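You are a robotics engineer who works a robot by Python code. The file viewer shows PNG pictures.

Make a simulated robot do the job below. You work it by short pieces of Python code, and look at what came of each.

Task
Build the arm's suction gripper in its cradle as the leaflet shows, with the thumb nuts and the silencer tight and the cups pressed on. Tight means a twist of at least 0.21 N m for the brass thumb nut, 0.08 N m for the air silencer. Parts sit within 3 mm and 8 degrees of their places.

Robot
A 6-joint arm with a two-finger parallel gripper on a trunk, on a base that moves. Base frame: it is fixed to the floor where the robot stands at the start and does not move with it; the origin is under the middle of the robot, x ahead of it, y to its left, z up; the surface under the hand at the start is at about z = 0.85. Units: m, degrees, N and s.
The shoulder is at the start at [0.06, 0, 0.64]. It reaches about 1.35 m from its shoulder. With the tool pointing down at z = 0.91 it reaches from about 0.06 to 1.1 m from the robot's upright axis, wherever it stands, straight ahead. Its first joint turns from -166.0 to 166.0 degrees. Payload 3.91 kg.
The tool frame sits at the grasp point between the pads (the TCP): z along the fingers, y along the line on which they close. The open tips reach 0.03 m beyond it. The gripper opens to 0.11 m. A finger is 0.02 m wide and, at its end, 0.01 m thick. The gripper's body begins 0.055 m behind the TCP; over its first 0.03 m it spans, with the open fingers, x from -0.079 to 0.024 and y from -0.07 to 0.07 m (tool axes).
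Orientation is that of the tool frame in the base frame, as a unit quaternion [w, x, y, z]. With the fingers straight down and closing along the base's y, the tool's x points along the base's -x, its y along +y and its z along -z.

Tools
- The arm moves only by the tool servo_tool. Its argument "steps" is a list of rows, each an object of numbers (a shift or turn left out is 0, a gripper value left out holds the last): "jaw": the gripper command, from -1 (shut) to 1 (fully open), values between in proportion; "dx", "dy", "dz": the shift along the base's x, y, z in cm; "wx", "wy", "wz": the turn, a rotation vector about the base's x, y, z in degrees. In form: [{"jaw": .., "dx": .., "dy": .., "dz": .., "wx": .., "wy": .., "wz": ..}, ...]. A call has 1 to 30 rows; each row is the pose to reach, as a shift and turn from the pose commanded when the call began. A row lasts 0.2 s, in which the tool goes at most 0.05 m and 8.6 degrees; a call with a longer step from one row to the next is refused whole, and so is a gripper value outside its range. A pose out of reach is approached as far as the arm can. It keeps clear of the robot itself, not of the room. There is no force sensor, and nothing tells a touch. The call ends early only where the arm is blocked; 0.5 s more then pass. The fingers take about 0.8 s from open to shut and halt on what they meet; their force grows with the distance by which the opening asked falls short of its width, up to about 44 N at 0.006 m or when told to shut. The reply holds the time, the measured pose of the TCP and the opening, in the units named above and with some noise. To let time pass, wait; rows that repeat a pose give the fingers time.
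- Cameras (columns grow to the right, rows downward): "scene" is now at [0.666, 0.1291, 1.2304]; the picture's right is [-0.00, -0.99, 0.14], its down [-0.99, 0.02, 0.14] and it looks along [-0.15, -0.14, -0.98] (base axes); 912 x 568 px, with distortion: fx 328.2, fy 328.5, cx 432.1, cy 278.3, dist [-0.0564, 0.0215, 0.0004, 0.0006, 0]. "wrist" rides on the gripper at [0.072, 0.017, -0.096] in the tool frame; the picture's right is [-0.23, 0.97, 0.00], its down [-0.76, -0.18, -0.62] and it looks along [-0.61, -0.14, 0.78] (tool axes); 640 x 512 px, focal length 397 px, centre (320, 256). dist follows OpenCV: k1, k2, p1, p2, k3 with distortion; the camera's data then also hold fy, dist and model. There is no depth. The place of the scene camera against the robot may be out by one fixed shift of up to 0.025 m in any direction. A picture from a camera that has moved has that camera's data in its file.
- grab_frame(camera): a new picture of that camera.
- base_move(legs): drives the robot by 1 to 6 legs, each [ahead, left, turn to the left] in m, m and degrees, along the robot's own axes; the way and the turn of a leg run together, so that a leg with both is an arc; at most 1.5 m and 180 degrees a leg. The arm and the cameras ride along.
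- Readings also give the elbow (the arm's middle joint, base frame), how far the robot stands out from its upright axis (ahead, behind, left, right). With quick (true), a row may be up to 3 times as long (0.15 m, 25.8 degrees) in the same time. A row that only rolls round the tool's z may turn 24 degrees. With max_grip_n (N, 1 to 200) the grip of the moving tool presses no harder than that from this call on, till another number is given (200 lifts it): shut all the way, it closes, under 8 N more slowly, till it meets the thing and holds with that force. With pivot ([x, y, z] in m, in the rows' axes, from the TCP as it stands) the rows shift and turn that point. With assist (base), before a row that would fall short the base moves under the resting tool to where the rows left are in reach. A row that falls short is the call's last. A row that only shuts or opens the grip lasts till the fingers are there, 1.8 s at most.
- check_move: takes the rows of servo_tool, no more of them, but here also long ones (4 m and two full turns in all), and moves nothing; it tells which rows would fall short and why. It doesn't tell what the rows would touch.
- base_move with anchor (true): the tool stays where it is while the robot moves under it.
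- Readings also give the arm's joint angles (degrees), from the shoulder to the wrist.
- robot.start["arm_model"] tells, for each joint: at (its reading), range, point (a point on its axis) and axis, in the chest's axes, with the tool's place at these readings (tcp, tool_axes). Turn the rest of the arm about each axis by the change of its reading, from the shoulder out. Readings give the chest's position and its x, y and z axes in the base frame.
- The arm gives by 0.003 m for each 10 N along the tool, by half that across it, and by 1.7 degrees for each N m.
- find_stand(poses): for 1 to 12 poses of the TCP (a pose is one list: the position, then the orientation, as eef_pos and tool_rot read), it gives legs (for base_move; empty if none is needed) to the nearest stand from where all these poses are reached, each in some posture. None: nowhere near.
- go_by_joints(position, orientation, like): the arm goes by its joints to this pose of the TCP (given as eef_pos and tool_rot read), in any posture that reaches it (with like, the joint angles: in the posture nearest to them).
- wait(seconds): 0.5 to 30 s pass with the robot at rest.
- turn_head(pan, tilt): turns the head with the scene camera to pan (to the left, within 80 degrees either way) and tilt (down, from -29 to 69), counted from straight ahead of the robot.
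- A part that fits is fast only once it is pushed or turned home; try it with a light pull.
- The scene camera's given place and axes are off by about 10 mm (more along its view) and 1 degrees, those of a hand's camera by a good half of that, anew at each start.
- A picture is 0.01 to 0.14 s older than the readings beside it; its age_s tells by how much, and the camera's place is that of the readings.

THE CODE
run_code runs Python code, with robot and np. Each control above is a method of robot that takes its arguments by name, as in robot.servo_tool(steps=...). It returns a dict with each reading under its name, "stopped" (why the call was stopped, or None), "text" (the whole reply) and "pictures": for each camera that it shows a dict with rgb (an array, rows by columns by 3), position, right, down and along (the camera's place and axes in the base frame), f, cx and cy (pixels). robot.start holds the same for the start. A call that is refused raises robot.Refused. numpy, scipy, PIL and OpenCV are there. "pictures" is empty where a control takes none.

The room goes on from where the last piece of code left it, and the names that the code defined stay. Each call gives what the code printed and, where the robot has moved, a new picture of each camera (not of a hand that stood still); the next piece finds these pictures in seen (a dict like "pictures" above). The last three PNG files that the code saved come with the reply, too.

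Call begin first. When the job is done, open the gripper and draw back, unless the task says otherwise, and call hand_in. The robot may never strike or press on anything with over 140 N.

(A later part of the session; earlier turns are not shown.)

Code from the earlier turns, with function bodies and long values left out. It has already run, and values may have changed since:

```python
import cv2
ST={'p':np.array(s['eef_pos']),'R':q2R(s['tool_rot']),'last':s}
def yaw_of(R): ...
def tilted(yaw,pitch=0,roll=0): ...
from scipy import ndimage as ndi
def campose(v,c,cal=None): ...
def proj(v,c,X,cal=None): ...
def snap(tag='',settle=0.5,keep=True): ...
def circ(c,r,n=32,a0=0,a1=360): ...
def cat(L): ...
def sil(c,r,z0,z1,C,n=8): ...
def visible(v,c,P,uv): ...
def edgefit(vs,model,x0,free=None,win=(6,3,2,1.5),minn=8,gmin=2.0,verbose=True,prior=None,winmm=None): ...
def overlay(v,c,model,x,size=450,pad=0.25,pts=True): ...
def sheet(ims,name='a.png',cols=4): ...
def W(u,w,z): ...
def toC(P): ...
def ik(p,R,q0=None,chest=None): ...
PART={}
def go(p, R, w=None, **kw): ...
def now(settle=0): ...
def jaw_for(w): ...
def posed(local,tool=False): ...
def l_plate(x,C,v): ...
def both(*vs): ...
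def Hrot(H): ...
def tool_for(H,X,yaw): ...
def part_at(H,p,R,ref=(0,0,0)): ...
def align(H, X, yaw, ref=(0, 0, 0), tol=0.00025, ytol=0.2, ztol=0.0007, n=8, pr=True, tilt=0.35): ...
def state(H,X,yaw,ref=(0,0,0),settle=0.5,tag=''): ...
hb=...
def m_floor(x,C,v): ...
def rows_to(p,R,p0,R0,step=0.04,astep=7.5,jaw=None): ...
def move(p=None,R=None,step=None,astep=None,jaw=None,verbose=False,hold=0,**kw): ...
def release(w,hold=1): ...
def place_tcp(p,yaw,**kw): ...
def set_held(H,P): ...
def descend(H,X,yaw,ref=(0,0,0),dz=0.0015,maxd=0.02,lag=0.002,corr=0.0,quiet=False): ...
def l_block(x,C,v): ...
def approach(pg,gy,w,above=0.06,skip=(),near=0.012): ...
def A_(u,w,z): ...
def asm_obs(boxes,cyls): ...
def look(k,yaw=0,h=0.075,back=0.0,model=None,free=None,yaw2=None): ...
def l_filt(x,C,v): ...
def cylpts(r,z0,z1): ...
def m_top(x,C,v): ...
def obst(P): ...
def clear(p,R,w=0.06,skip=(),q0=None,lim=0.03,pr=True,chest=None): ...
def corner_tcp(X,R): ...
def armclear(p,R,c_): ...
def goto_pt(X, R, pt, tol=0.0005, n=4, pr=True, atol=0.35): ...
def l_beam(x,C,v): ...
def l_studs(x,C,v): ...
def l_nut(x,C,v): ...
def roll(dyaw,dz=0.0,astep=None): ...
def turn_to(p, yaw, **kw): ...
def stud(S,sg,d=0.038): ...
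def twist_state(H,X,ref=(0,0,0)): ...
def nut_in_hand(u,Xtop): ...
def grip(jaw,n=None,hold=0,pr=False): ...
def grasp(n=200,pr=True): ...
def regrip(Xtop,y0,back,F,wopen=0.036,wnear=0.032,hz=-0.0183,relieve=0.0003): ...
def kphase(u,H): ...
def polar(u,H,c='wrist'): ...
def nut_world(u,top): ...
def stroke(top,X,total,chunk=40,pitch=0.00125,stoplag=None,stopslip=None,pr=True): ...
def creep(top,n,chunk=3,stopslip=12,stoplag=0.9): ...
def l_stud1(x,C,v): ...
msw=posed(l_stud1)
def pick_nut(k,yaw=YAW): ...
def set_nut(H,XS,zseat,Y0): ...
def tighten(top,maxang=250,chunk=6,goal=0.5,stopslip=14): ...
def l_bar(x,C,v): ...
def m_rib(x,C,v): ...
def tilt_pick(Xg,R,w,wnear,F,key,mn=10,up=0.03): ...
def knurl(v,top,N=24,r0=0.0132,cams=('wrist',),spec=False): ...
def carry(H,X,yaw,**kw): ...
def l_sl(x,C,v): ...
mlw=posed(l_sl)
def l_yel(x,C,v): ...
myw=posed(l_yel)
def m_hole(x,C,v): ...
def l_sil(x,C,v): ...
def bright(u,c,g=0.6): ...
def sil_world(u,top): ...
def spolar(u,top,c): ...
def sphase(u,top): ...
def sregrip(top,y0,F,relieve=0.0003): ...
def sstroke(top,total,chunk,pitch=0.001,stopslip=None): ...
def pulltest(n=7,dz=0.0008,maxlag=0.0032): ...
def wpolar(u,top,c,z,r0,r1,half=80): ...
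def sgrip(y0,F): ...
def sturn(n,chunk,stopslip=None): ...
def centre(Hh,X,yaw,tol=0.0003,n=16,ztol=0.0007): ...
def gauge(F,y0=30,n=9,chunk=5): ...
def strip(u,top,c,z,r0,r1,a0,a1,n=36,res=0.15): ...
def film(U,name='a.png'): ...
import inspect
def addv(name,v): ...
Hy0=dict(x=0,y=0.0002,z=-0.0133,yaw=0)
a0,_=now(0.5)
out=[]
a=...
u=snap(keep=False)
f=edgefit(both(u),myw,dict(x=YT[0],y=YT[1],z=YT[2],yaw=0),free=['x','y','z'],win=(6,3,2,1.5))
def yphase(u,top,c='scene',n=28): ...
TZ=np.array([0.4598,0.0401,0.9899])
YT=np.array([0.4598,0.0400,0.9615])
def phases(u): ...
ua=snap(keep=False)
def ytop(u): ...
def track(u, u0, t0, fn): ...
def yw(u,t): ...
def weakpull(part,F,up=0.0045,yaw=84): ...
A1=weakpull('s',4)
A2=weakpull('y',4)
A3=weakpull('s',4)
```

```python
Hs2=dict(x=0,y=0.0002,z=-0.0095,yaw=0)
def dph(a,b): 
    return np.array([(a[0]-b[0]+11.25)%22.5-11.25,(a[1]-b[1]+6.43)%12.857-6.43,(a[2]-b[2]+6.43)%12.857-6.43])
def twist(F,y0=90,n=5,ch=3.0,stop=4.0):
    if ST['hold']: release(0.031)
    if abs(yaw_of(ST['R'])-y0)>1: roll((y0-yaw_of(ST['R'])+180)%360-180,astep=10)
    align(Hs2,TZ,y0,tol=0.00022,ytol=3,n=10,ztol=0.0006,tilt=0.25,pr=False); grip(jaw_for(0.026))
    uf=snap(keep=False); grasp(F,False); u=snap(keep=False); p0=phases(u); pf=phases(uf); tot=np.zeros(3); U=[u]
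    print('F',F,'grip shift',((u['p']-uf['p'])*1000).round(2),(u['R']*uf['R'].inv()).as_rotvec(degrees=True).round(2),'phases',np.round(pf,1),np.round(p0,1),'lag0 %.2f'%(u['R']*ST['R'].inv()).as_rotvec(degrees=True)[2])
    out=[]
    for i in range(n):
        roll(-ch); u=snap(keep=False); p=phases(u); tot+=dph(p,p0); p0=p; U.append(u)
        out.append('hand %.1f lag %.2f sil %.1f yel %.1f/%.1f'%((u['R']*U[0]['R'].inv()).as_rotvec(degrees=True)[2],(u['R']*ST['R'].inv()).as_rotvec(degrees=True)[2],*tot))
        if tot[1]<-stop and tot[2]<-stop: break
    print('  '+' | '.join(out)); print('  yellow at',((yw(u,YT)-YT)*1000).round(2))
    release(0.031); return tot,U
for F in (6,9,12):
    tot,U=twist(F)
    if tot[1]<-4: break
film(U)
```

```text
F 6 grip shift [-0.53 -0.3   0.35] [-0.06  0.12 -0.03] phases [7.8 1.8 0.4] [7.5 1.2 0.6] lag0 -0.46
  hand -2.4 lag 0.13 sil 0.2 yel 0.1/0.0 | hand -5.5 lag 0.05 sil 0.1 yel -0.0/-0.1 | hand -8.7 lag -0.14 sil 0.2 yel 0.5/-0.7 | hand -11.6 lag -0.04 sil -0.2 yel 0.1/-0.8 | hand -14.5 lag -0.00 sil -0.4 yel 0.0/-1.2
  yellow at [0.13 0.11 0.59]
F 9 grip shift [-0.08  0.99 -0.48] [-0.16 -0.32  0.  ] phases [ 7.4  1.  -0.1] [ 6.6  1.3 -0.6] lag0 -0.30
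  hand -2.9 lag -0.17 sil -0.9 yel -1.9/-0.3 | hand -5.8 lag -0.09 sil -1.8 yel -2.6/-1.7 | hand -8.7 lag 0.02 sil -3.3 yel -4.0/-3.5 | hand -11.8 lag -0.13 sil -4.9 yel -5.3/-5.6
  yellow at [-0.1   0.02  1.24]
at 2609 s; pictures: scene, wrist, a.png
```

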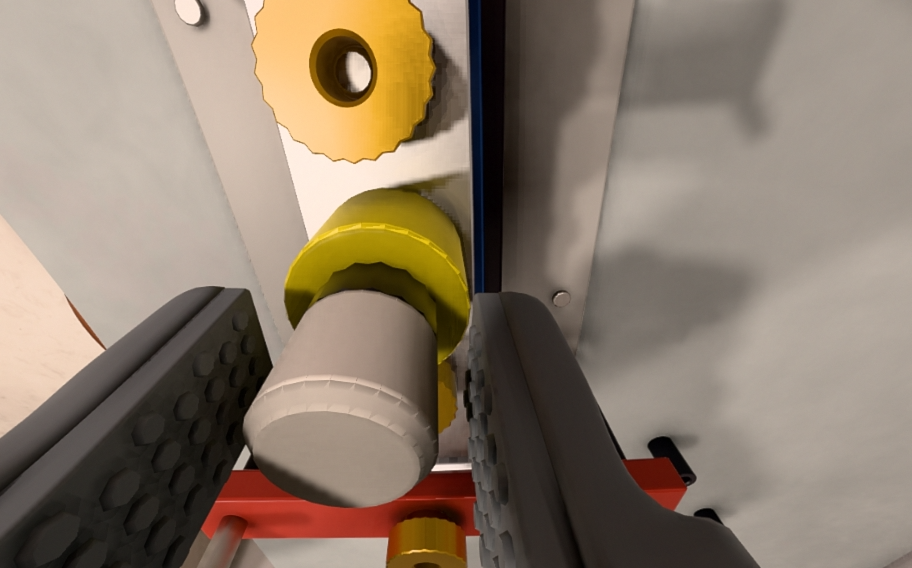

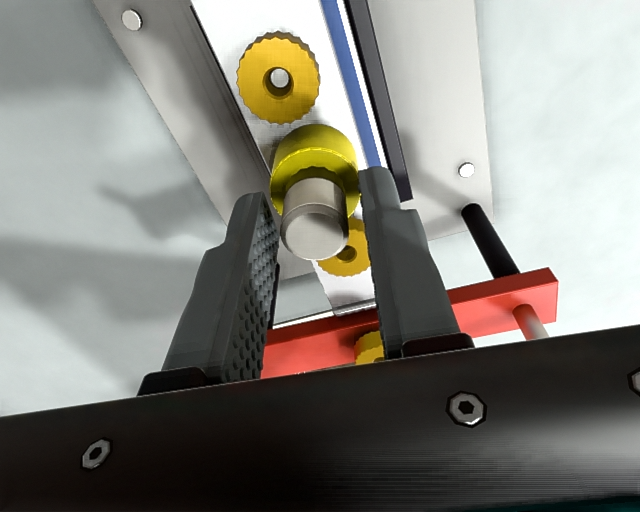

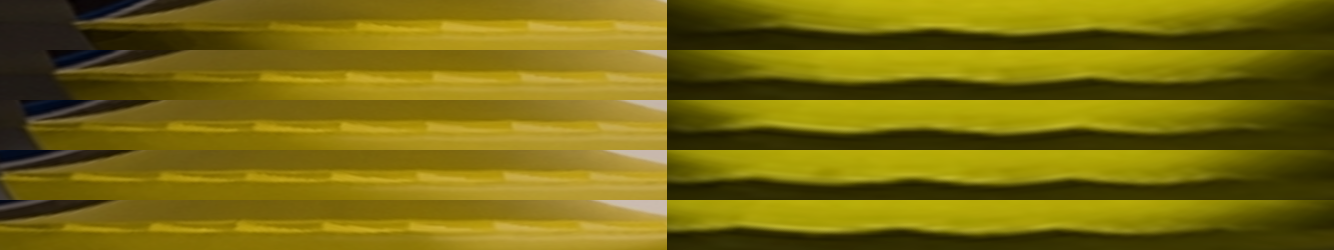

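```python
def wiggle(F=3,yaw=84,amp=0.002):
    if ST['hold']: release(0.031)
    if abs(yaw_of(ST['R'])-yaw)>1: roll((yaw-yaw_of(ST['R'])+180)%360-180,astep=10)
    align(Hs2,TZ,yaw,tol=0.00025,ytol=3,n=8,ztol=0.0006,tilt=0.3,pr=False); grip(jaw_for(0.026))
    u=snap(keep=False); t=sil_world(u,TZ); print('open: top',((t-TZ)*1000).round(2))
    grasp(F,False); c0=ST['p'].copy(); ex=ST['R'].apply([1,0,0]); ex[2]=0; u0=snap(keep=False)
    for s in (0,1,-1,0):
        move(c0+ex*amp*s,step=0.001); u=snap(keep=False); t=sil_world(u,TZ+(u['p']-u0['p'])*0.5); print(' s',s,'hand',((u['p']-u0['p'])*1000).round(2),'top',((t-TZ)*1000).round(2))
    t0=t; move(c0+[0,0,0.004],step=0.001); u=snap(keep=False); print(' lift: hand',((u['p']-u0['p'])*1000).round(2),'top',[((sil_world(u,t0+[0,0,d])-TZ)*1000).round(2) for d in (0,(u['p']-u0['p'])[2])])
    move(c0,step=0.001); now(0.5); release(0.031)
wiggle()
```

```text
open: top [0.01 0.06 0.44]
 s 0 hand [ 0.  -0.  -0.1] top [-0.03  0.13  0.39]
 s 1 hand [ 0.31 -1.69 -0.21] top [ 0.17 -0.91  0.17]
 s -1 hand [ 0.22  0.89 -0.39] top [ 0.05  1.04 -0.  ]
 s 0 hand [ 0.11  0.2  -0.65] top [-0.01  0.42 -0.24]
 lift: hand [ 0.62 -0.6   2.11] top [array([0.6 , 1.36, 1.03]), array([0.45, 0.65, 1.96])]
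at 2626 s; pictures: scene, wrist
```

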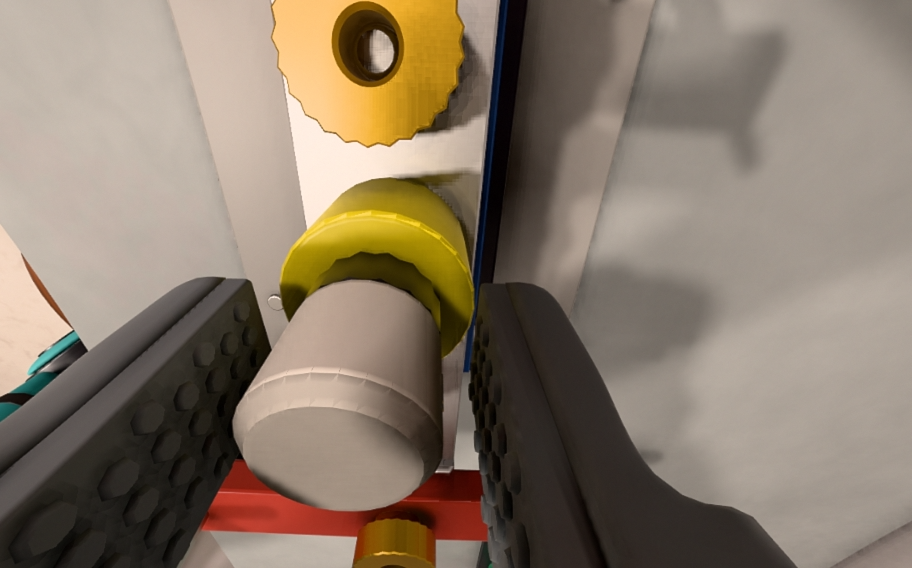

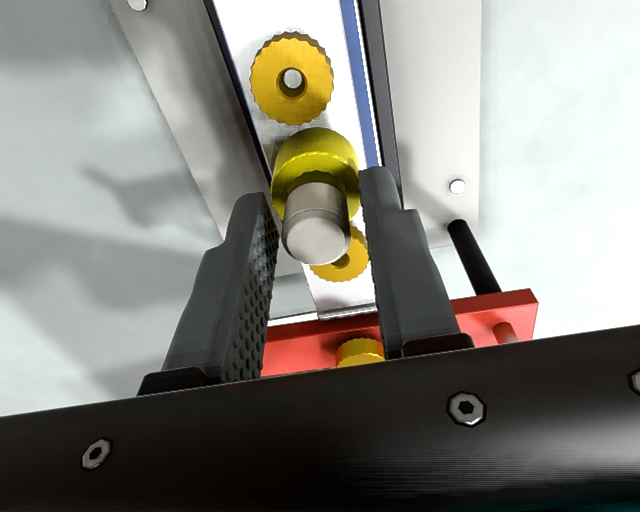

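```python
def seat_yellow(F=200,push=0.005,yaw=84,lift=0.0,X=None):
    X=YT if X is None else X
    if ST['hold']: release(ST['hold']+0.012)
    if abs(yaw_of(ST['R'])-yaw)>1: roll((yaw-yaw_of(ST['R'])+180)%360-180,astep=10)
    grip(jaw_for(0.046)); align(Hy0,X,yaw,tol=0.00025,ytol=3,n=8,ztol=0.0008,tilt=0.3,pr=False); grip(jaw_for(0.040))
    uf=snap(keep=False); print('before',((yw(uf,YT)-YT)*1000).round(2),'cmd-act',((ST['p']-uf['p'])*1000).round(2))
    grasp(F,False); u0=snap(keep=False); c0=ST['p'].copy(); out=[]
    print('gripped',((yw(u0,YT)-YT)*1000).round(2),'cmd-act',((ST['p']-u0['p'])*1000).round(2))
    if lift: move(c0+[0,0,lift],step=0.001); a,_=now(0.5); print('lifted %.2f'%((a-u0['p'])[2]*1000))
    for d in np.arange(lift-0.001,-push-1e-6,-0.001):
        move(c0+[0,0,d]); a,_=now(0.5); out.append('%.1f:%.2f'%(d*1000,(a-u0['p'])[2]*1000))
    print(' '.join(out)); move(c0+[0,0,min(0,(a-u0['p'])[2])],step=0.002); u=snap(keep=False); release(0.046)
    u=snap(keep=False); print('after',((yw(u,YT)-YT)*1000).round(2))
    move(np.r_[ST['p'][:2],0.998],step=0.012)
seat_yellow()
wiggle()
```

```text
before [ 0.26 -0.07 -0.22] cmd-act [ 0.4  -0.17 -0.94]
gripped [ 0.32 -0.1   0.43] cmd-act [ 0.51 -0.16 -0.78]
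-1.0:0.00 -2.0:0.13 -3.0:0.06 -4.0:0.06 -5.0:0.06
after [ 0.07  0.06 -0.09]
open: top [ 0.06  0.24 -0.03]
 s 0 hand [ 0. -0. -0.] top [0.05 0.23 0.04]
 s 1 hand [-0.11 -1.29 -0.39] top [ 0.19  0.08 -0.13]
 s -1 hand [ 0.11  1.69 -0.51] top [-0.02  0.4  -0.02]
 s 0 hand [ 0.11  1.21 -0.38] top [-0.05  0.31  0.04]
 lift: hand [-0.11 -0.1   2.81] top [array([0.08, 0.24, 0.06]), array([-0.43, -0.37,  2.07])]
at 2658 s; pictures: scene, wrist
```

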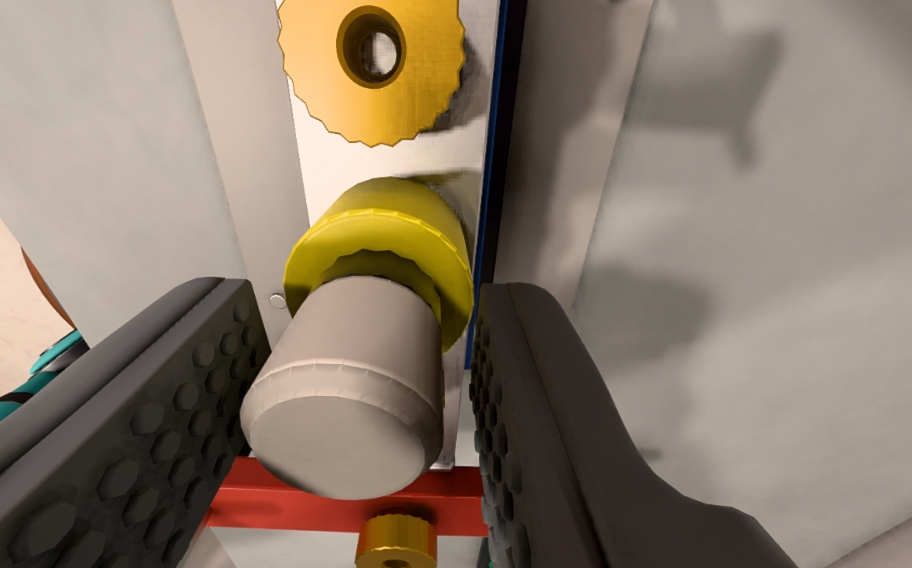

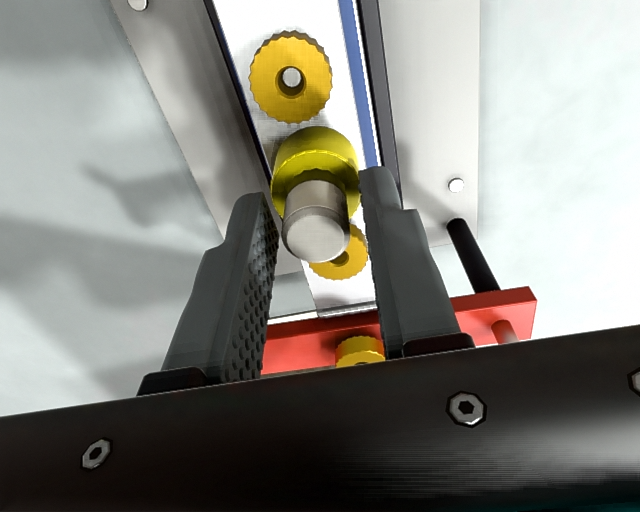

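```python
def slide(F,n=14):
    if ST['hold']: release(0.031)
    align(dict(x=0,y=0.0002,z=-0.0135,yaw=0),TZ,84,tol=0.00025,ytol=3,n=8,ztol=0.0008,tilt=0.3,pr=False); grip(jaw_for(0.026))
    fr=[]
    move(ST['p']+[0,0,0.003]); now(0.5)
    for i in range(4):
        move(ST['p']-[0,0,0.0008]); a,_=now(0.5); fr.append((a-ST['p'])[2]*1000)
    uf=snap(keep=False); grasp(F,False); u0=snap(keep=False); out=[]
    for i in range(n):
        move(ST['p']-[0,0,0.0008]); a,_=now(0.5); out.append('%.1f|%.1f'%((a-u0['p'])[2]*1000,(a-ST['p'])[2]*1000))
        if (a-u0['p'])[2]<-0.005: break
    print('F',F,'w',ST['hold'],'free lag',np.round(fr,1),'shift',((u0['p']-uf['p'])*1000).round(2),'\n ',' '.join(out))
    move(np.r_[ST['p'][:2],a[2]-0.0013],step=0.002); now(0.5); release(0.031)
slide(9); slide(18,n=18)
wiggle()
```

```text
F 9 w 0.0207 free lag [1.6 1.  1.1 1.5] shift [-0.68 -0.87 -0.43] 
  -0.0|1.8 -0.0|2.6 -0.1|3.4 -0.1|4.2 -0.1|4.9 -0.1|5.7 -1.0|5.7 -1.7|5.8 -2.5|5.8 -2.5|6.6 -2.5|7.3 -2.5|8.1 -2.6|8.8 -2.6|9.6
F 18 w 0.0208 free lag [1.3 1.2 1.2 1.2] shift [-0.47  0.29  0.09] 
  -0.3|1.8 -0.3|2.6 -0.3|3.3 -0.4|4.0 -0.4|4.8 -0.4|5.6 -0.5|6.3 -0.6|7.1 -0.6|7.9 -1.3|8.0 -1.9|8.2 -2.6|8.3 -2.7|9.0 -2.7|9.8 -2.7|10.5 -2.7|11.4 -2.8|12.1 -2.8|12.9
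open: top [-0.29 -0.14 -0.14]
 s 0 hand [-0.  0. -0.] top [-0.02 -0.1  -0.11]
 s 1 hand [-0.4  -2.09  0.92] top [-0.57 -1.66  0.23]
 s -1 hand [0.3  1.39 1.28] top [0.09 1.02 1.09]
 s 0 hand [-0.1  -0.19  1.21] top [-0.25 -0.21  0.99]
 lift: hand [0.5 0.  4.8] top [array([ 0.15, -0.53,  0.96]), array([ 0.24, -0.48,  5.64])]
at 2734 s; pictures: scene, wrist
```

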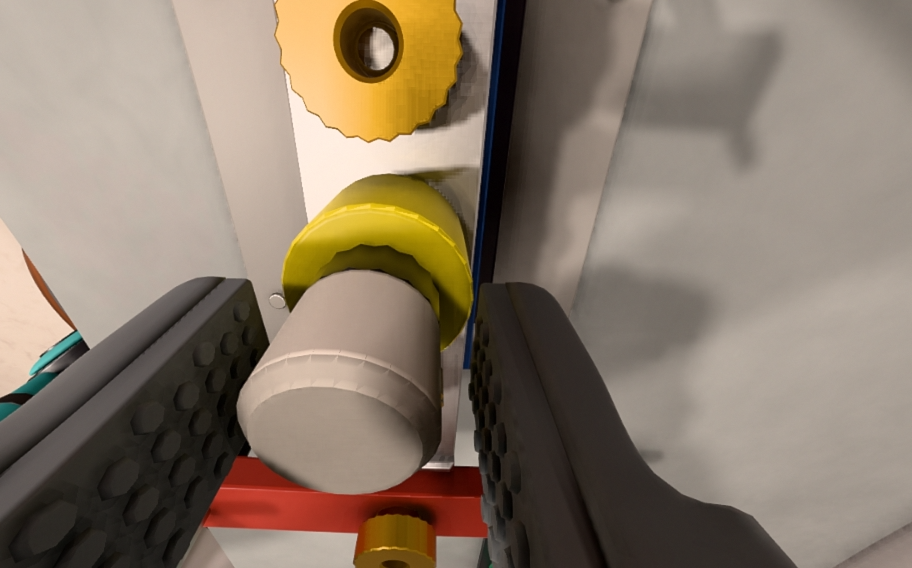

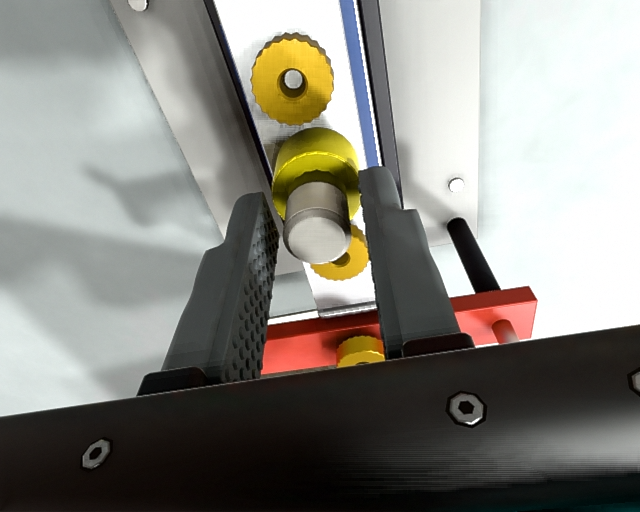

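```python
seat_yellow()
def twist2(F,y0=90,n=5,ch=3.0,stop=3.0):
    if ST['hold']: release(0.031)
    if abs(yaw_of(ST['R'])-y0)>1: roll((y0-yaw_of(ST['R'])+180)%360-180,astep=10)
    grip(jaw_for(0.027))
    for k in range(5):
        align(Hs2,TZ,y0,tol=0.00022,ytol=3,n=10,ztol=0.0006,tilt=0.25,pr=False); grip(jaw_for(0.027),hold=2); a,Ra=now(0.5); e=part_at(Hs2,a,Ra)[0]-TZ
        if np.hypot(*e[:2])<0.0003: break
    uf=snap(keep=False); grasp(F,False); u=snap(keep=False); p0=phases(u); tot=np.zeros(3); U=[u]
    print('F',F,'e',(e*1000).round(2),'free lag',((uf['p']-ST['p'])*1000).round(2),'grip shift',((u['p']-uf['p'])*1000).round(2),(u['R']*uf['R'].inv()).as_rotvec(degrees=True).round(2),'phases',np.round(p0,1),'lag0 %.2f'%(u['R']*ST['R'].inv()).as_rotvec(degrees=True)[2])
    out=[]
    for i in range(n):
        roll(-ch); u=snap(keep=False); p=phases(u); tot+=dph(p,p0); p0=p; U.append(u)
        out.append('hand %.1f lag %.2f sil %.1f yel %.1f/%.1f'%((u['R']*U[0]['R'].inv()).as_rotvec(degrees=True)[2],(u['R']*ST['R'].inv()).as_rotvec(degrees=True)[2],*tot))
        if tot[1]<-stop and tot[2]<-stop: break
    print('  '+' | '.join(out)); out=[]
    for i in range(10):
        move(ST['p']-[0,0,0.0008]); a,_=now(0.5); out.append('%.1f|%.1f'%((a-u['p'])[2]*1000,(a-ST['p'])[2]*1000))
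        if (a-u['p'])[2]<-0.0022: break
    print('  slide',' '.join(out)); move(np.r_[ST['p'][:2],a[2]-0.0013],step=0.002); now(0.5)
    release(0.031); return tot,U
tot,U=twist2(7)
wiggle()
```

```text
before [ 0.14 -0.11 -0.11] cmd-act [ 0.29  0.55 -1.87]
gripped [ 0.   -0.08 -0.13] cmd-act [ 0.66  0.46 -1.52]
-1.0:-0.00 -2.0:-0.01 -3.0:-0.01 -4.0:-0.02 -5.0:-0.03
after [-0.05  0.12  0.01]
F 7 e [ 0.68 -0.52  0.14] free lag [ 0.04 -1.08  1.85] grip shift [-0.2   0.   -0.01] [0.02 0.17 0.01] phases [ 2.6 -4.2 -3.2] lag0 0.00
  hand -3.0 lag 0.01 sil -2.7 yel -2.7/-3.2 | hand -6.0 lag -0.00 sil -5.6 yel -6.0/-7.0
  slide -0.5|2.4 -0.5|3.2 -0.5|4.0 -0.5|4.8 -1.3|4.8 -2.0|4.9 -2.8|4.9
open: top [0.14 0.21 0.41]
 s 0 hand [ 0. -0. -0.] top [0.33 0.36 0.57]
 s 1 hand [-0.3  -2.    0.17] top [ 0.09 -1.32  0.23]
 s -1 hand [ 0.5   1.1  -0.17] top [0.74 1.38 0.6 ]
 s 0 hand [ 0.01 -0.5  -0.52] top [ 0.4   0.01 -0.07]
 lift: hand [ 0.4 -0.4  4.1] top [array([0.76, 0.04, 0.28]), array([0.78, 0.08, 4.41])]
at 2838 s; pictures: scene, wrist
```

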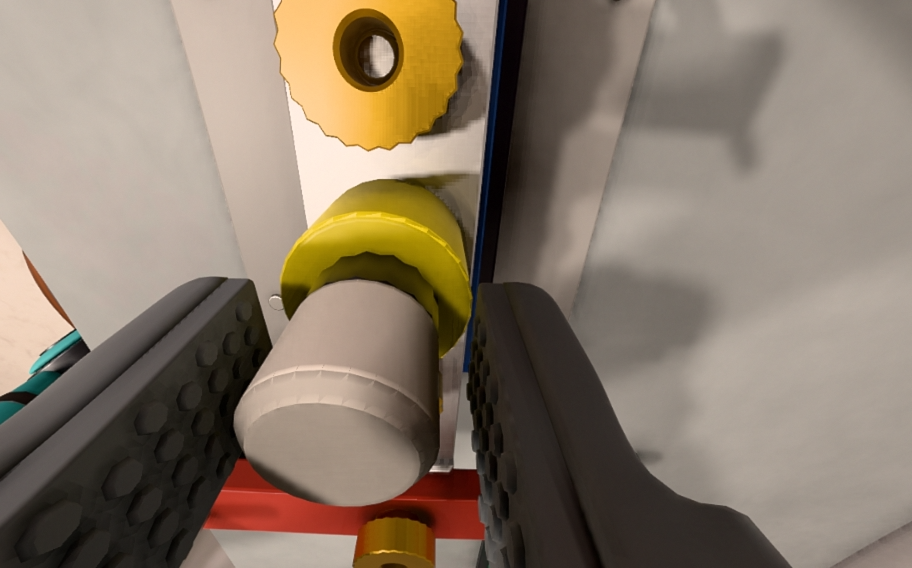

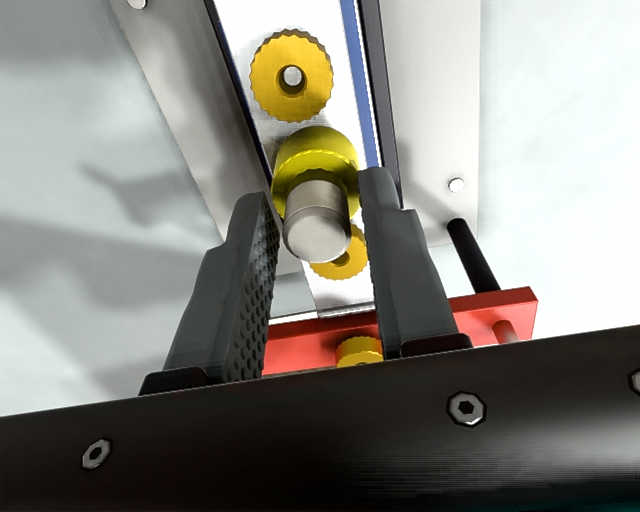

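```python
seat_yellow()
wiggle(amp=0.0015)
```

```text
before [-0.    0.26 -0.01] cmd-act [ 0.24  0.26 -2.15]
gripped [-0.41  0.18 -0.25] cmd-act [ 0.45  0.26 -2.29]
-1.0:-0.00 -2.0:0.09 -3.0:0.08 -4.0:0.07 -5.0:0.06
after [-0.17  0.06 -0.01]
open: top [-0.14  0.03  0.45]
 s 0 hand [ 0. -0.  0.] top [-0.15  0.25 -0.02]
 s 1 hand [ 0.09 -0.19  0.  ] top [-0.11  0.07 -0.05]
 s -1 hand [0.39 1.59 0.21] top [0.18 1.48 0.61]
 s 0 hand [0.19 0.81 0.05] top [0.03 0.78 0.54]
 lift: hand [0.7  0.6  3.62] top [array([0.62, 1.94, 1.5 ]), array([0.52, 0.54, 4.05])]
at 2879 s; pictures: scene, wrist
```

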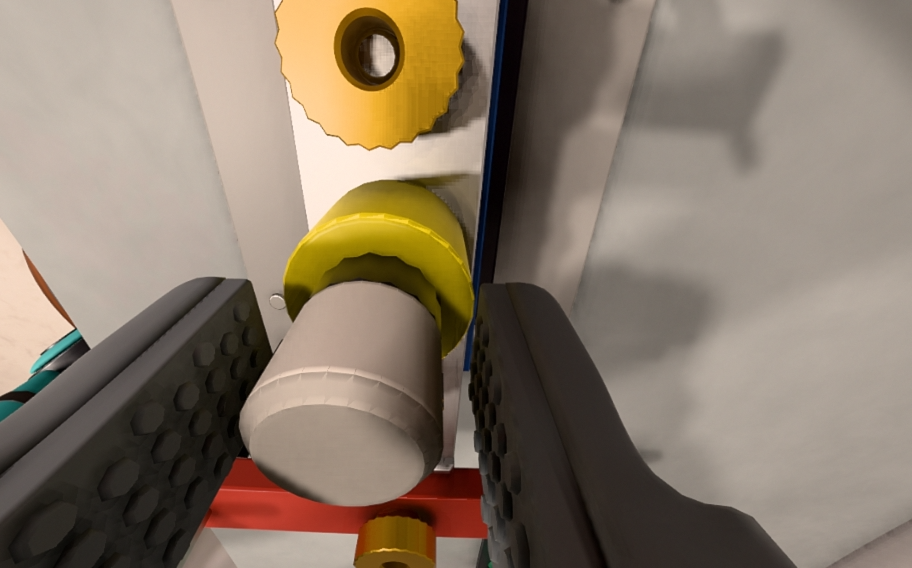

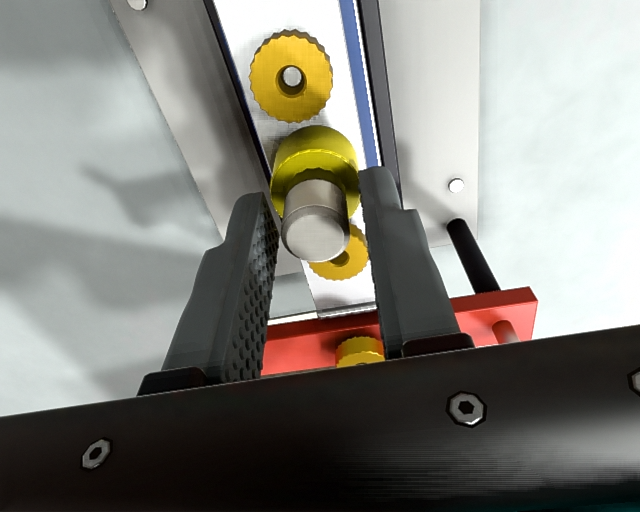

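```python
def ypull(F=3,up=0.005,back=True):
    if ST['hold']: release(ST['hold']+0.012)
    grip(jaw_for(0.046)); align(Hy0,YT,84,tol=0.00025,ytol=3,n=8,ztol=0.0008,tilt=0.3,pr=False); grip(jaw_for(0.040))
    uf=snap(keep=False); t=yw(uf,YT); grasp(F,False); u0=snap(keep=False); c0=ST['p'].copy(); out=[]
    for d in np.arange(0.001,up+1e-6,0.001):
        move(c0+[0,0,d]); a,_=now(0.5); out.append('%.0f:%.2f'%(d*1000,(a-u0['p'])[2]*1000))
    u=snap(keep=False)
    d=lambda a,b:float(np.abs(a['scene']['rgb'][270:400,250:440].astype(float)-b['scene']['rgb'][270:400,250:440]).mean())
    rose=(u['p']-u0['p'])[2]
    print('at',((t-YT)*1000).round(2),'pull',' '.join(out),'yellow z',[round(float((yw(u,t+[0,0,x])-t)[2]*1000),2) for x in (0,rose)],'img diff %.1f'%d(u0,u))
    if back: move(c0,step=0.001); now(0.5)
    release(0.046); return u0,u
B1=ypull(); B2=ypull()
sheet([x['scene']['rgb'][100:568,200:650] for A in (B1,B2) for x in A],cols=4)
```

```text
at [ 0.18 -0.08 -0.12] pull 1:0.02 2:0.82 3:1.81 4:2.81 5:3.71 yellow z [0.05, 2.32] img diff 24.1
at [-0.15  0.06  0.08] pull 1:0.03 2:0.04 3:0.27 4:3.55 5:5.03 yellow z [0.37, 4.08] img diff 7.6
at 2910 s; pictures: scene, wrist, a.png
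```

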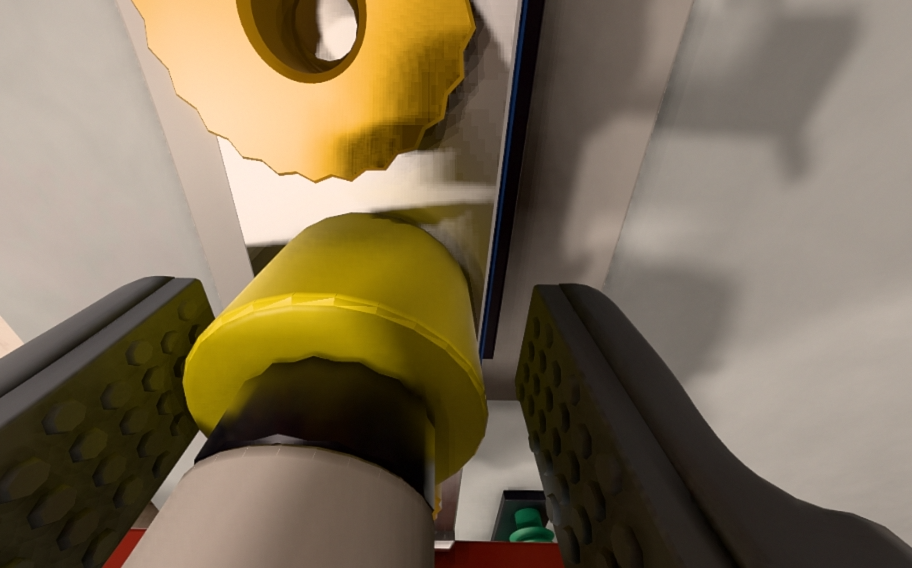

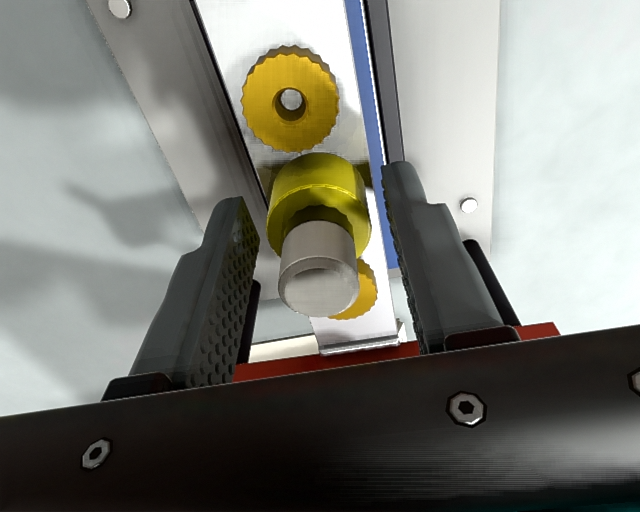

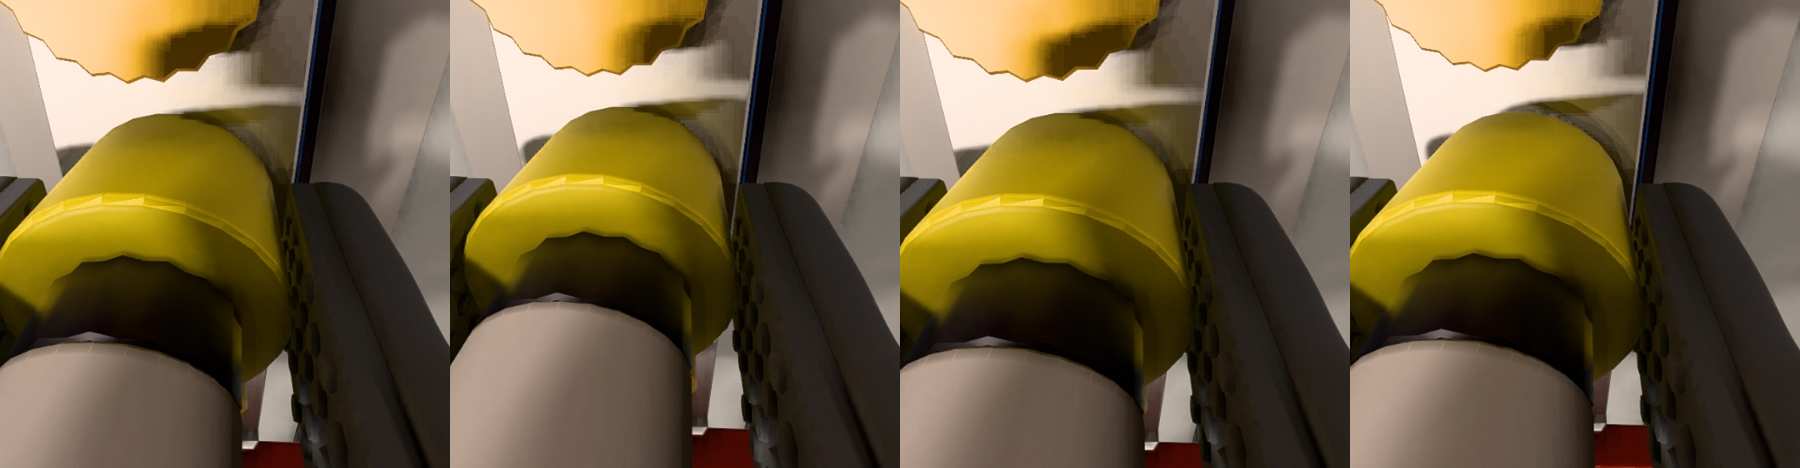

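```python
grip(jaw_for(0.046)); align(Hy0,YT,84,tol=0.00025,ytol=3,n=8,ztol=0.0008,tilt=0.3); grip(jaw_for(0.040))
grasp(30,False); u0=snap(keep=False); c0=ST['p'].copy(); out=[]
print('cmd-act',((c0-u0['p'])*1000).round(2))
for d in (-1.5,-3,-4.5,-6,-3,0,1,2,2.5,0,-1):
    move(c0+[0,0,d/1000],step=0.002); a,_=now(0.5); out.append('%.1f:%.2f'%(d,(a-u0['p'])[2]*1000))
print(' '.join(out)); release(0.048)
move(np.r_[ST['p'][:2],1.0],step=0.012); u=snap(keep=False); print('yellow',((yw(u,YT)-YT)*1000).round(2),'sil',((sil_world(u,TZ)-TZ)*1000).round(2))
move(np.r_[ST['p'][:2],1.07],step=0.02)
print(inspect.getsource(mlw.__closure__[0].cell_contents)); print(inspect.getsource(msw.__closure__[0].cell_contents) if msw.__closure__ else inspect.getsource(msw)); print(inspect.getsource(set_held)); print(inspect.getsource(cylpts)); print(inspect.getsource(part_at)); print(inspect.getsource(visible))
print({k:{kk:(round(float(vv),4)) for kk,vv in PART[k].items() if kk!='_data'} for k in ('slA','slB','slC','slD')})
```

```text
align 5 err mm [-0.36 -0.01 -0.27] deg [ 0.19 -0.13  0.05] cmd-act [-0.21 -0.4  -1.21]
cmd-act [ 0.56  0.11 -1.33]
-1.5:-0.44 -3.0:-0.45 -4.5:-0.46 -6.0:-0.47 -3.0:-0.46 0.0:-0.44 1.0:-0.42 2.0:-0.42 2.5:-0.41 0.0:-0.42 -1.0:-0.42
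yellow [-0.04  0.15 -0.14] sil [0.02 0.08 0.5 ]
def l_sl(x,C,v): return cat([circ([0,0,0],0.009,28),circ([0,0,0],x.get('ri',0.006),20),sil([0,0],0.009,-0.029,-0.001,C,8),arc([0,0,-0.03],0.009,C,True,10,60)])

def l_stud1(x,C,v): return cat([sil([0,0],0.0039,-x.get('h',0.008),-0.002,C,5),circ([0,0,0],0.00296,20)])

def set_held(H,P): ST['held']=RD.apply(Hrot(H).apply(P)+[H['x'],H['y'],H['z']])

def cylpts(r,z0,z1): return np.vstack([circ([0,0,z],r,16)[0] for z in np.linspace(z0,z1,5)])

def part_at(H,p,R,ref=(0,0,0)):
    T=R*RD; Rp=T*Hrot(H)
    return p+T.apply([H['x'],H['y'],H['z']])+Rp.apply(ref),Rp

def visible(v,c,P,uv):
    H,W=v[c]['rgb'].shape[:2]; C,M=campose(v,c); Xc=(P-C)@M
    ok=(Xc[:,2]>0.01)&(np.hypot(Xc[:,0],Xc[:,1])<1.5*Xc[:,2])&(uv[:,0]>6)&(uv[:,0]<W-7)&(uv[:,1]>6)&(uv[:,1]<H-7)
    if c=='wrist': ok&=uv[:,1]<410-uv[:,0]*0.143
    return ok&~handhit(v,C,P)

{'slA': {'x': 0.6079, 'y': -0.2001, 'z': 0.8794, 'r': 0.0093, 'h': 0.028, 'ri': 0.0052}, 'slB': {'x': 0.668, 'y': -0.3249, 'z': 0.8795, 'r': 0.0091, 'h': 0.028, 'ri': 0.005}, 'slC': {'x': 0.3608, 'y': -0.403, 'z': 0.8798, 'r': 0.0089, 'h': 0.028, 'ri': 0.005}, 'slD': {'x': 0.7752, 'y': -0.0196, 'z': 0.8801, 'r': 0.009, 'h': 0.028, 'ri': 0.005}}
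at 2934 s; pictures: scene, wrist
```

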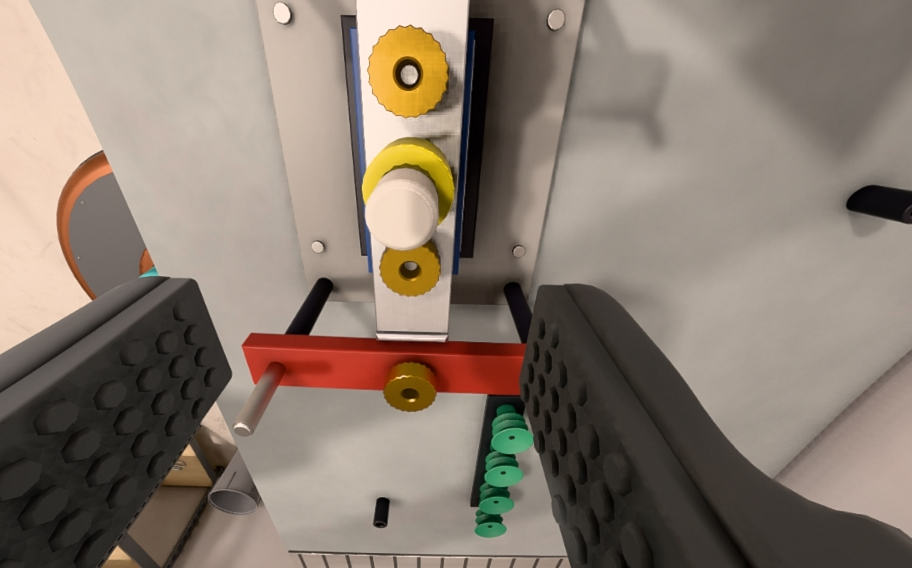

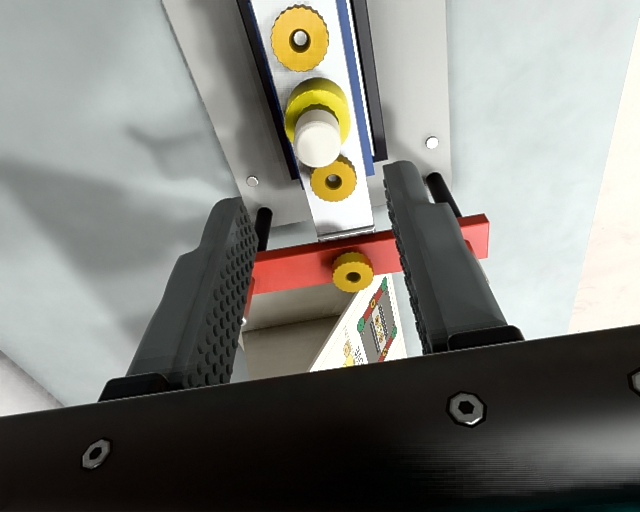

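```python
PIN={'FL':W(0.076,0.103,0.99),'NL':W(-0.074,0.1045,0.99),'FR':W(0.0744,-0.105,0.99),'NR':W(-0.0756,-0.1035,0.99)}
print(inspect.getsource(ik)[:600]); print(hb.min(0),hb.max(0),len(hb))
for k in ('FL','NL'):
    for y in range(-120,181,15):
        ms=[]
        for z in (0.992,1.03,1.06):
            o=clear(np.r_[PIN[k][:2],z],tilted(y),0.035,skip=('fing-asm',),pr=False,lim=0.06); ms.append(min([v for kk,v in o.items() if 'leaflet' in kk or 'asm' in kk] or [60]))
        print(k,y,ms,end=' | ')
    print()
```

```text
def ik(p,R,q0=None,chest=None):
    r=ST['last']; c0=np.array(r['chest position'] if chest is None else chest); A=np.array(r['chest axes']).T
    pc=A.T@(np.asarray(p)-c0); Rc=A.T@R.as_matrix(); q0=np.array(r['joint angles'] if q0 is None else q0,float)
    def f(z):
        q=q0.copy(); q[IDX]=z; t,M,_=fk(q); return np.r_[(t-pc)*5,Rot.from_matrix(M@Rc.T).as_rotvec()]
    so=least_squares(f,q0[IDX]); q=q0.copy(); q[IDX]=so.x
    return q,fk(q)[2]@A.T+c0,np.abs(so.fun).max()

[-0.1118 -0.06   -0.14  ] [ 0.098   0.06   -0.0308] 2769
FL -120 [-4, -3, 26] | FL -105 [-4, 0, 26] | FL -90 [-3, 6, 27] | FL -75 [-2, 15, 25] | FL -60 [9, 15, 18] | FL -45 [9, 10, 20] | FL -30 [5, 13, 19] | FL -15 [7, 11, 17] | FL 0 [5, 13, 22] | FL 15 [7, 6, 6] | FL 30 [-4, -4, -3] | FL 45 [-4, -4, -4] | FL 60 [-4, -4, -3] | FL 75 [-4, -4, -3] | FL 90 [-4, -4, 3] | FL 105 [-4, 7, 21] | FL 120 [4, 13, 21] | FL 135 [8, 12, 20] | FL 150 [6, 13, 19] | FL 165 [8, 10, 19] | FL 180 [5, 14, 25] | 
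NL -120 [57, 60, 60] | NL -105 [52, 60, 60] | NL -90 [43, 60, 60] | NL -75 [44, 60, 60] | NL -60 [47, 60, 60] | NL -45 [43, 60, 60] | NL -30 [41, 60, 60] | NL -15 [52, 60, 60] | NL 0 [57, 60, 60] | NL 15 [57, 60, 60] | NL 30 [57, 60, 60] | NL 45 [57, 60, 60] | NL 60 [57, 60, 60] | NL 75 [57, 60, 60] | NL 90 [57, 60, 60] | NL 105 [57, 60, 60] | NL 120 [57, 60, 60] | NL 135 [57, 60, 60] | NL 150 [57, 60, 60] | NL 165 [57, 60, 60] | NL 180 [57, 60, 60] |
at 2934 s; pictures: none, as the robot has not moved
```

```python
for pi in (0,10,15,20,25):
  for sg in ((1,-1) if pi else (1,)):
    row=[]
    for y in list(range(-105,1,15))+list(range(105,181,15)):
        R=tilted(y,pi*sg); ms=[]
        for zt in (0.980,1.02):
            p=np.r_[PIN['FL'][:2],zt-0.012]-R.apply([0,0,0.022])
            o=clear(p,R,0.03,skip=('fing-asm',),pr=False,lim=0.06); ms.append(min([v for kk,v in o.items() if 'leaflet' in kk or 'asm' in kk] or [60]))
        row.append('%d:%d/%d'%(y,*ms))
    print(pi*sg,' '.join(row))
```

```text
0 -105:-4/0 -90:-2/6 -75:-3/15 -60:8/15 -45:9/10 -30:5/13 -15:7/11 0:5/13 105:-4/7 120:3/13 135:8/12 150:6/13 165:7/10 180:5/14
10 -105:-4/-4 -90:-4/-2 -75:-4/9 -60:1/5 -45:0/9 -30:3/13 -15:8/14 0:8/22 105:-4/9 120:5/22 135:16/19 150:13/13 165:8/10 180:3/4
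-10 -105:4/16 -90:5/18 -75:7/21 -60:11/26 -45:18/17 -30:11/13 -15:7/11 0:2/3 105:-4/3 120:-1/8 135:2/9 150:4/13 165:7/16 180:11/25
15 -105:-15/-4 -90:-7/-4 -75:-4/3 -60:-3/1 -45:-2/9 -30:3/13 -15:8/19 0:14/24 105:-3/11 120:6/23 135:18/21 150:16/15 165:9/11 180:1/3
-15 -105:12/25 -90:14/27 -75:16/27 -60:17/28 -45:19/22 -30:15/13 -15:8/10 0:1/2 105:-4/1 120:-2/3 135:-2/9 150:3/13 165:7/21 180:16/31
20 -105:-24/-4 -90:-13/-4 -75:-4/-2 -60:-3/0 -45:-3/9 -30:4/14 -15:8/24 0:19/24 105:0/12 120:7/24 135:19/25 150:19/17 165:11/11 180:1/1
-20 -105:13/36 -90:23/36 -75:24/33 -60:22/31 -45:20/27 -30:21/16 -15:9/10 0:1/1 105:-4/-3 120:-3/0 135:-3/8 150:3/15 165:9/27 180:21/34
25 -105:-31/-11 -90:-16/-4 -75:-4/-4 -60:-4/-1 -45:-3/9 -30:4/17 -15:11/29 0:24/25 105:7/15 120:9/25 135:20/30 150:22/21 165:13/11 180:1/1
-25 -105:9/34 -90:34/45 -75:33/41 -60:28/36 -45:25/32 -30:23/19 -15:13/11 0:1/1 105:-4/-4 120:-4/0 135:-3/9 150:3/18 165:13/31 180:18/34
at 2934 s; pictures: none, as the robot has not moved
```

```python
def l_pin(x,C,v): return cat([sil([0,0],x.get('r',0.0049),-0.034,-0.003,C,10),circ([0,0,0],x.get('rt',0.0040),20)])
mpw=posed(l_pin,False)
def pinfit(vs,P,free=('x','y','z'),win=(8,4,2,1.5),**kw):
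    return edgefit(both(*vs),mpw,dict(x=P[0],y=P[1],z=P[2],yaw=0,r=0.0049,rt=0.004),free=list(free),win=win,**kw)
PV={k:[] for k in PIN}
grip(jaw_for(0.06))
def look(k,yaw,pitch=0,h=0.045):
    R=tilted(yaw,pitch); p=PIN[k]-R.apply([0,0,h]); 
    if abs((yaw_of(ST['R'])-yaw+180)%360-180)>100: turn_to(np.r_[ST['p'][:2],1.07],yaw)
    go(np.r_[p[:2],1.06],R,mn=10); go(p,R,mn=8,step=0.015); PV[k].append(snap(keep=False)); go(np.r_[p[:2],1.06],R,mn=8,step=0.015)
look('NL',84); look('NR',84); look('FR',84); look('FR',-6); look('NR',-6); look('NL',-6)
go(W(0,0,1.08),tilted(-96)); look('FL',-96,-20); look('FL',-60,-20)
go(W(0.05,0,1.08),tilted(-60))
ims=[]
for k in PIN:
    f=pinfit(PV[k],PIN[k],free=('x','y','z','r','rt')); print(k,toC(np.array([[f['x'],f['y'],f['z']]]))*1000)
    ims+=[overlay(v,c,mpw,f,size=300) for v,c in both(*PV[k])]
sheet(ims,cols=4)
```

```text
views 4 n 161 med 0.28 x=546.28(0.03) y=134.10(0.04) z=989.31(0.06) r=4.97(0.03) rt=3.95(0.05)
FL [[ 76.2348 102.0781 989.3065]]
views 4 n 164 med 0.29 x=397.68(0.03) y=153.27(0.03) z=989.99(0.06) r=4.93(0.02) rt=3.78(0.03)
NL [[-73.5695 104.6969 989.9873]]
views 4 n 164 med 0.27 x=521.89(0.03) y=-72.81(0.03) z=989.66(0.07) r=4.92(0.02) rt=3.62(0.03)
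FR [[  74.8797 -106.2564  989.6576]]
views 4 n 161 med 0.26 x=373.16(0.03) y=-53.20(0.02) z=990.09(0.06) r=4.96(0.02) rt=3.73(0.03)
NR [[ -75.1063 -103.22    990.0927]]
at 2975 s; pictures: scene, wrist, a.png
```

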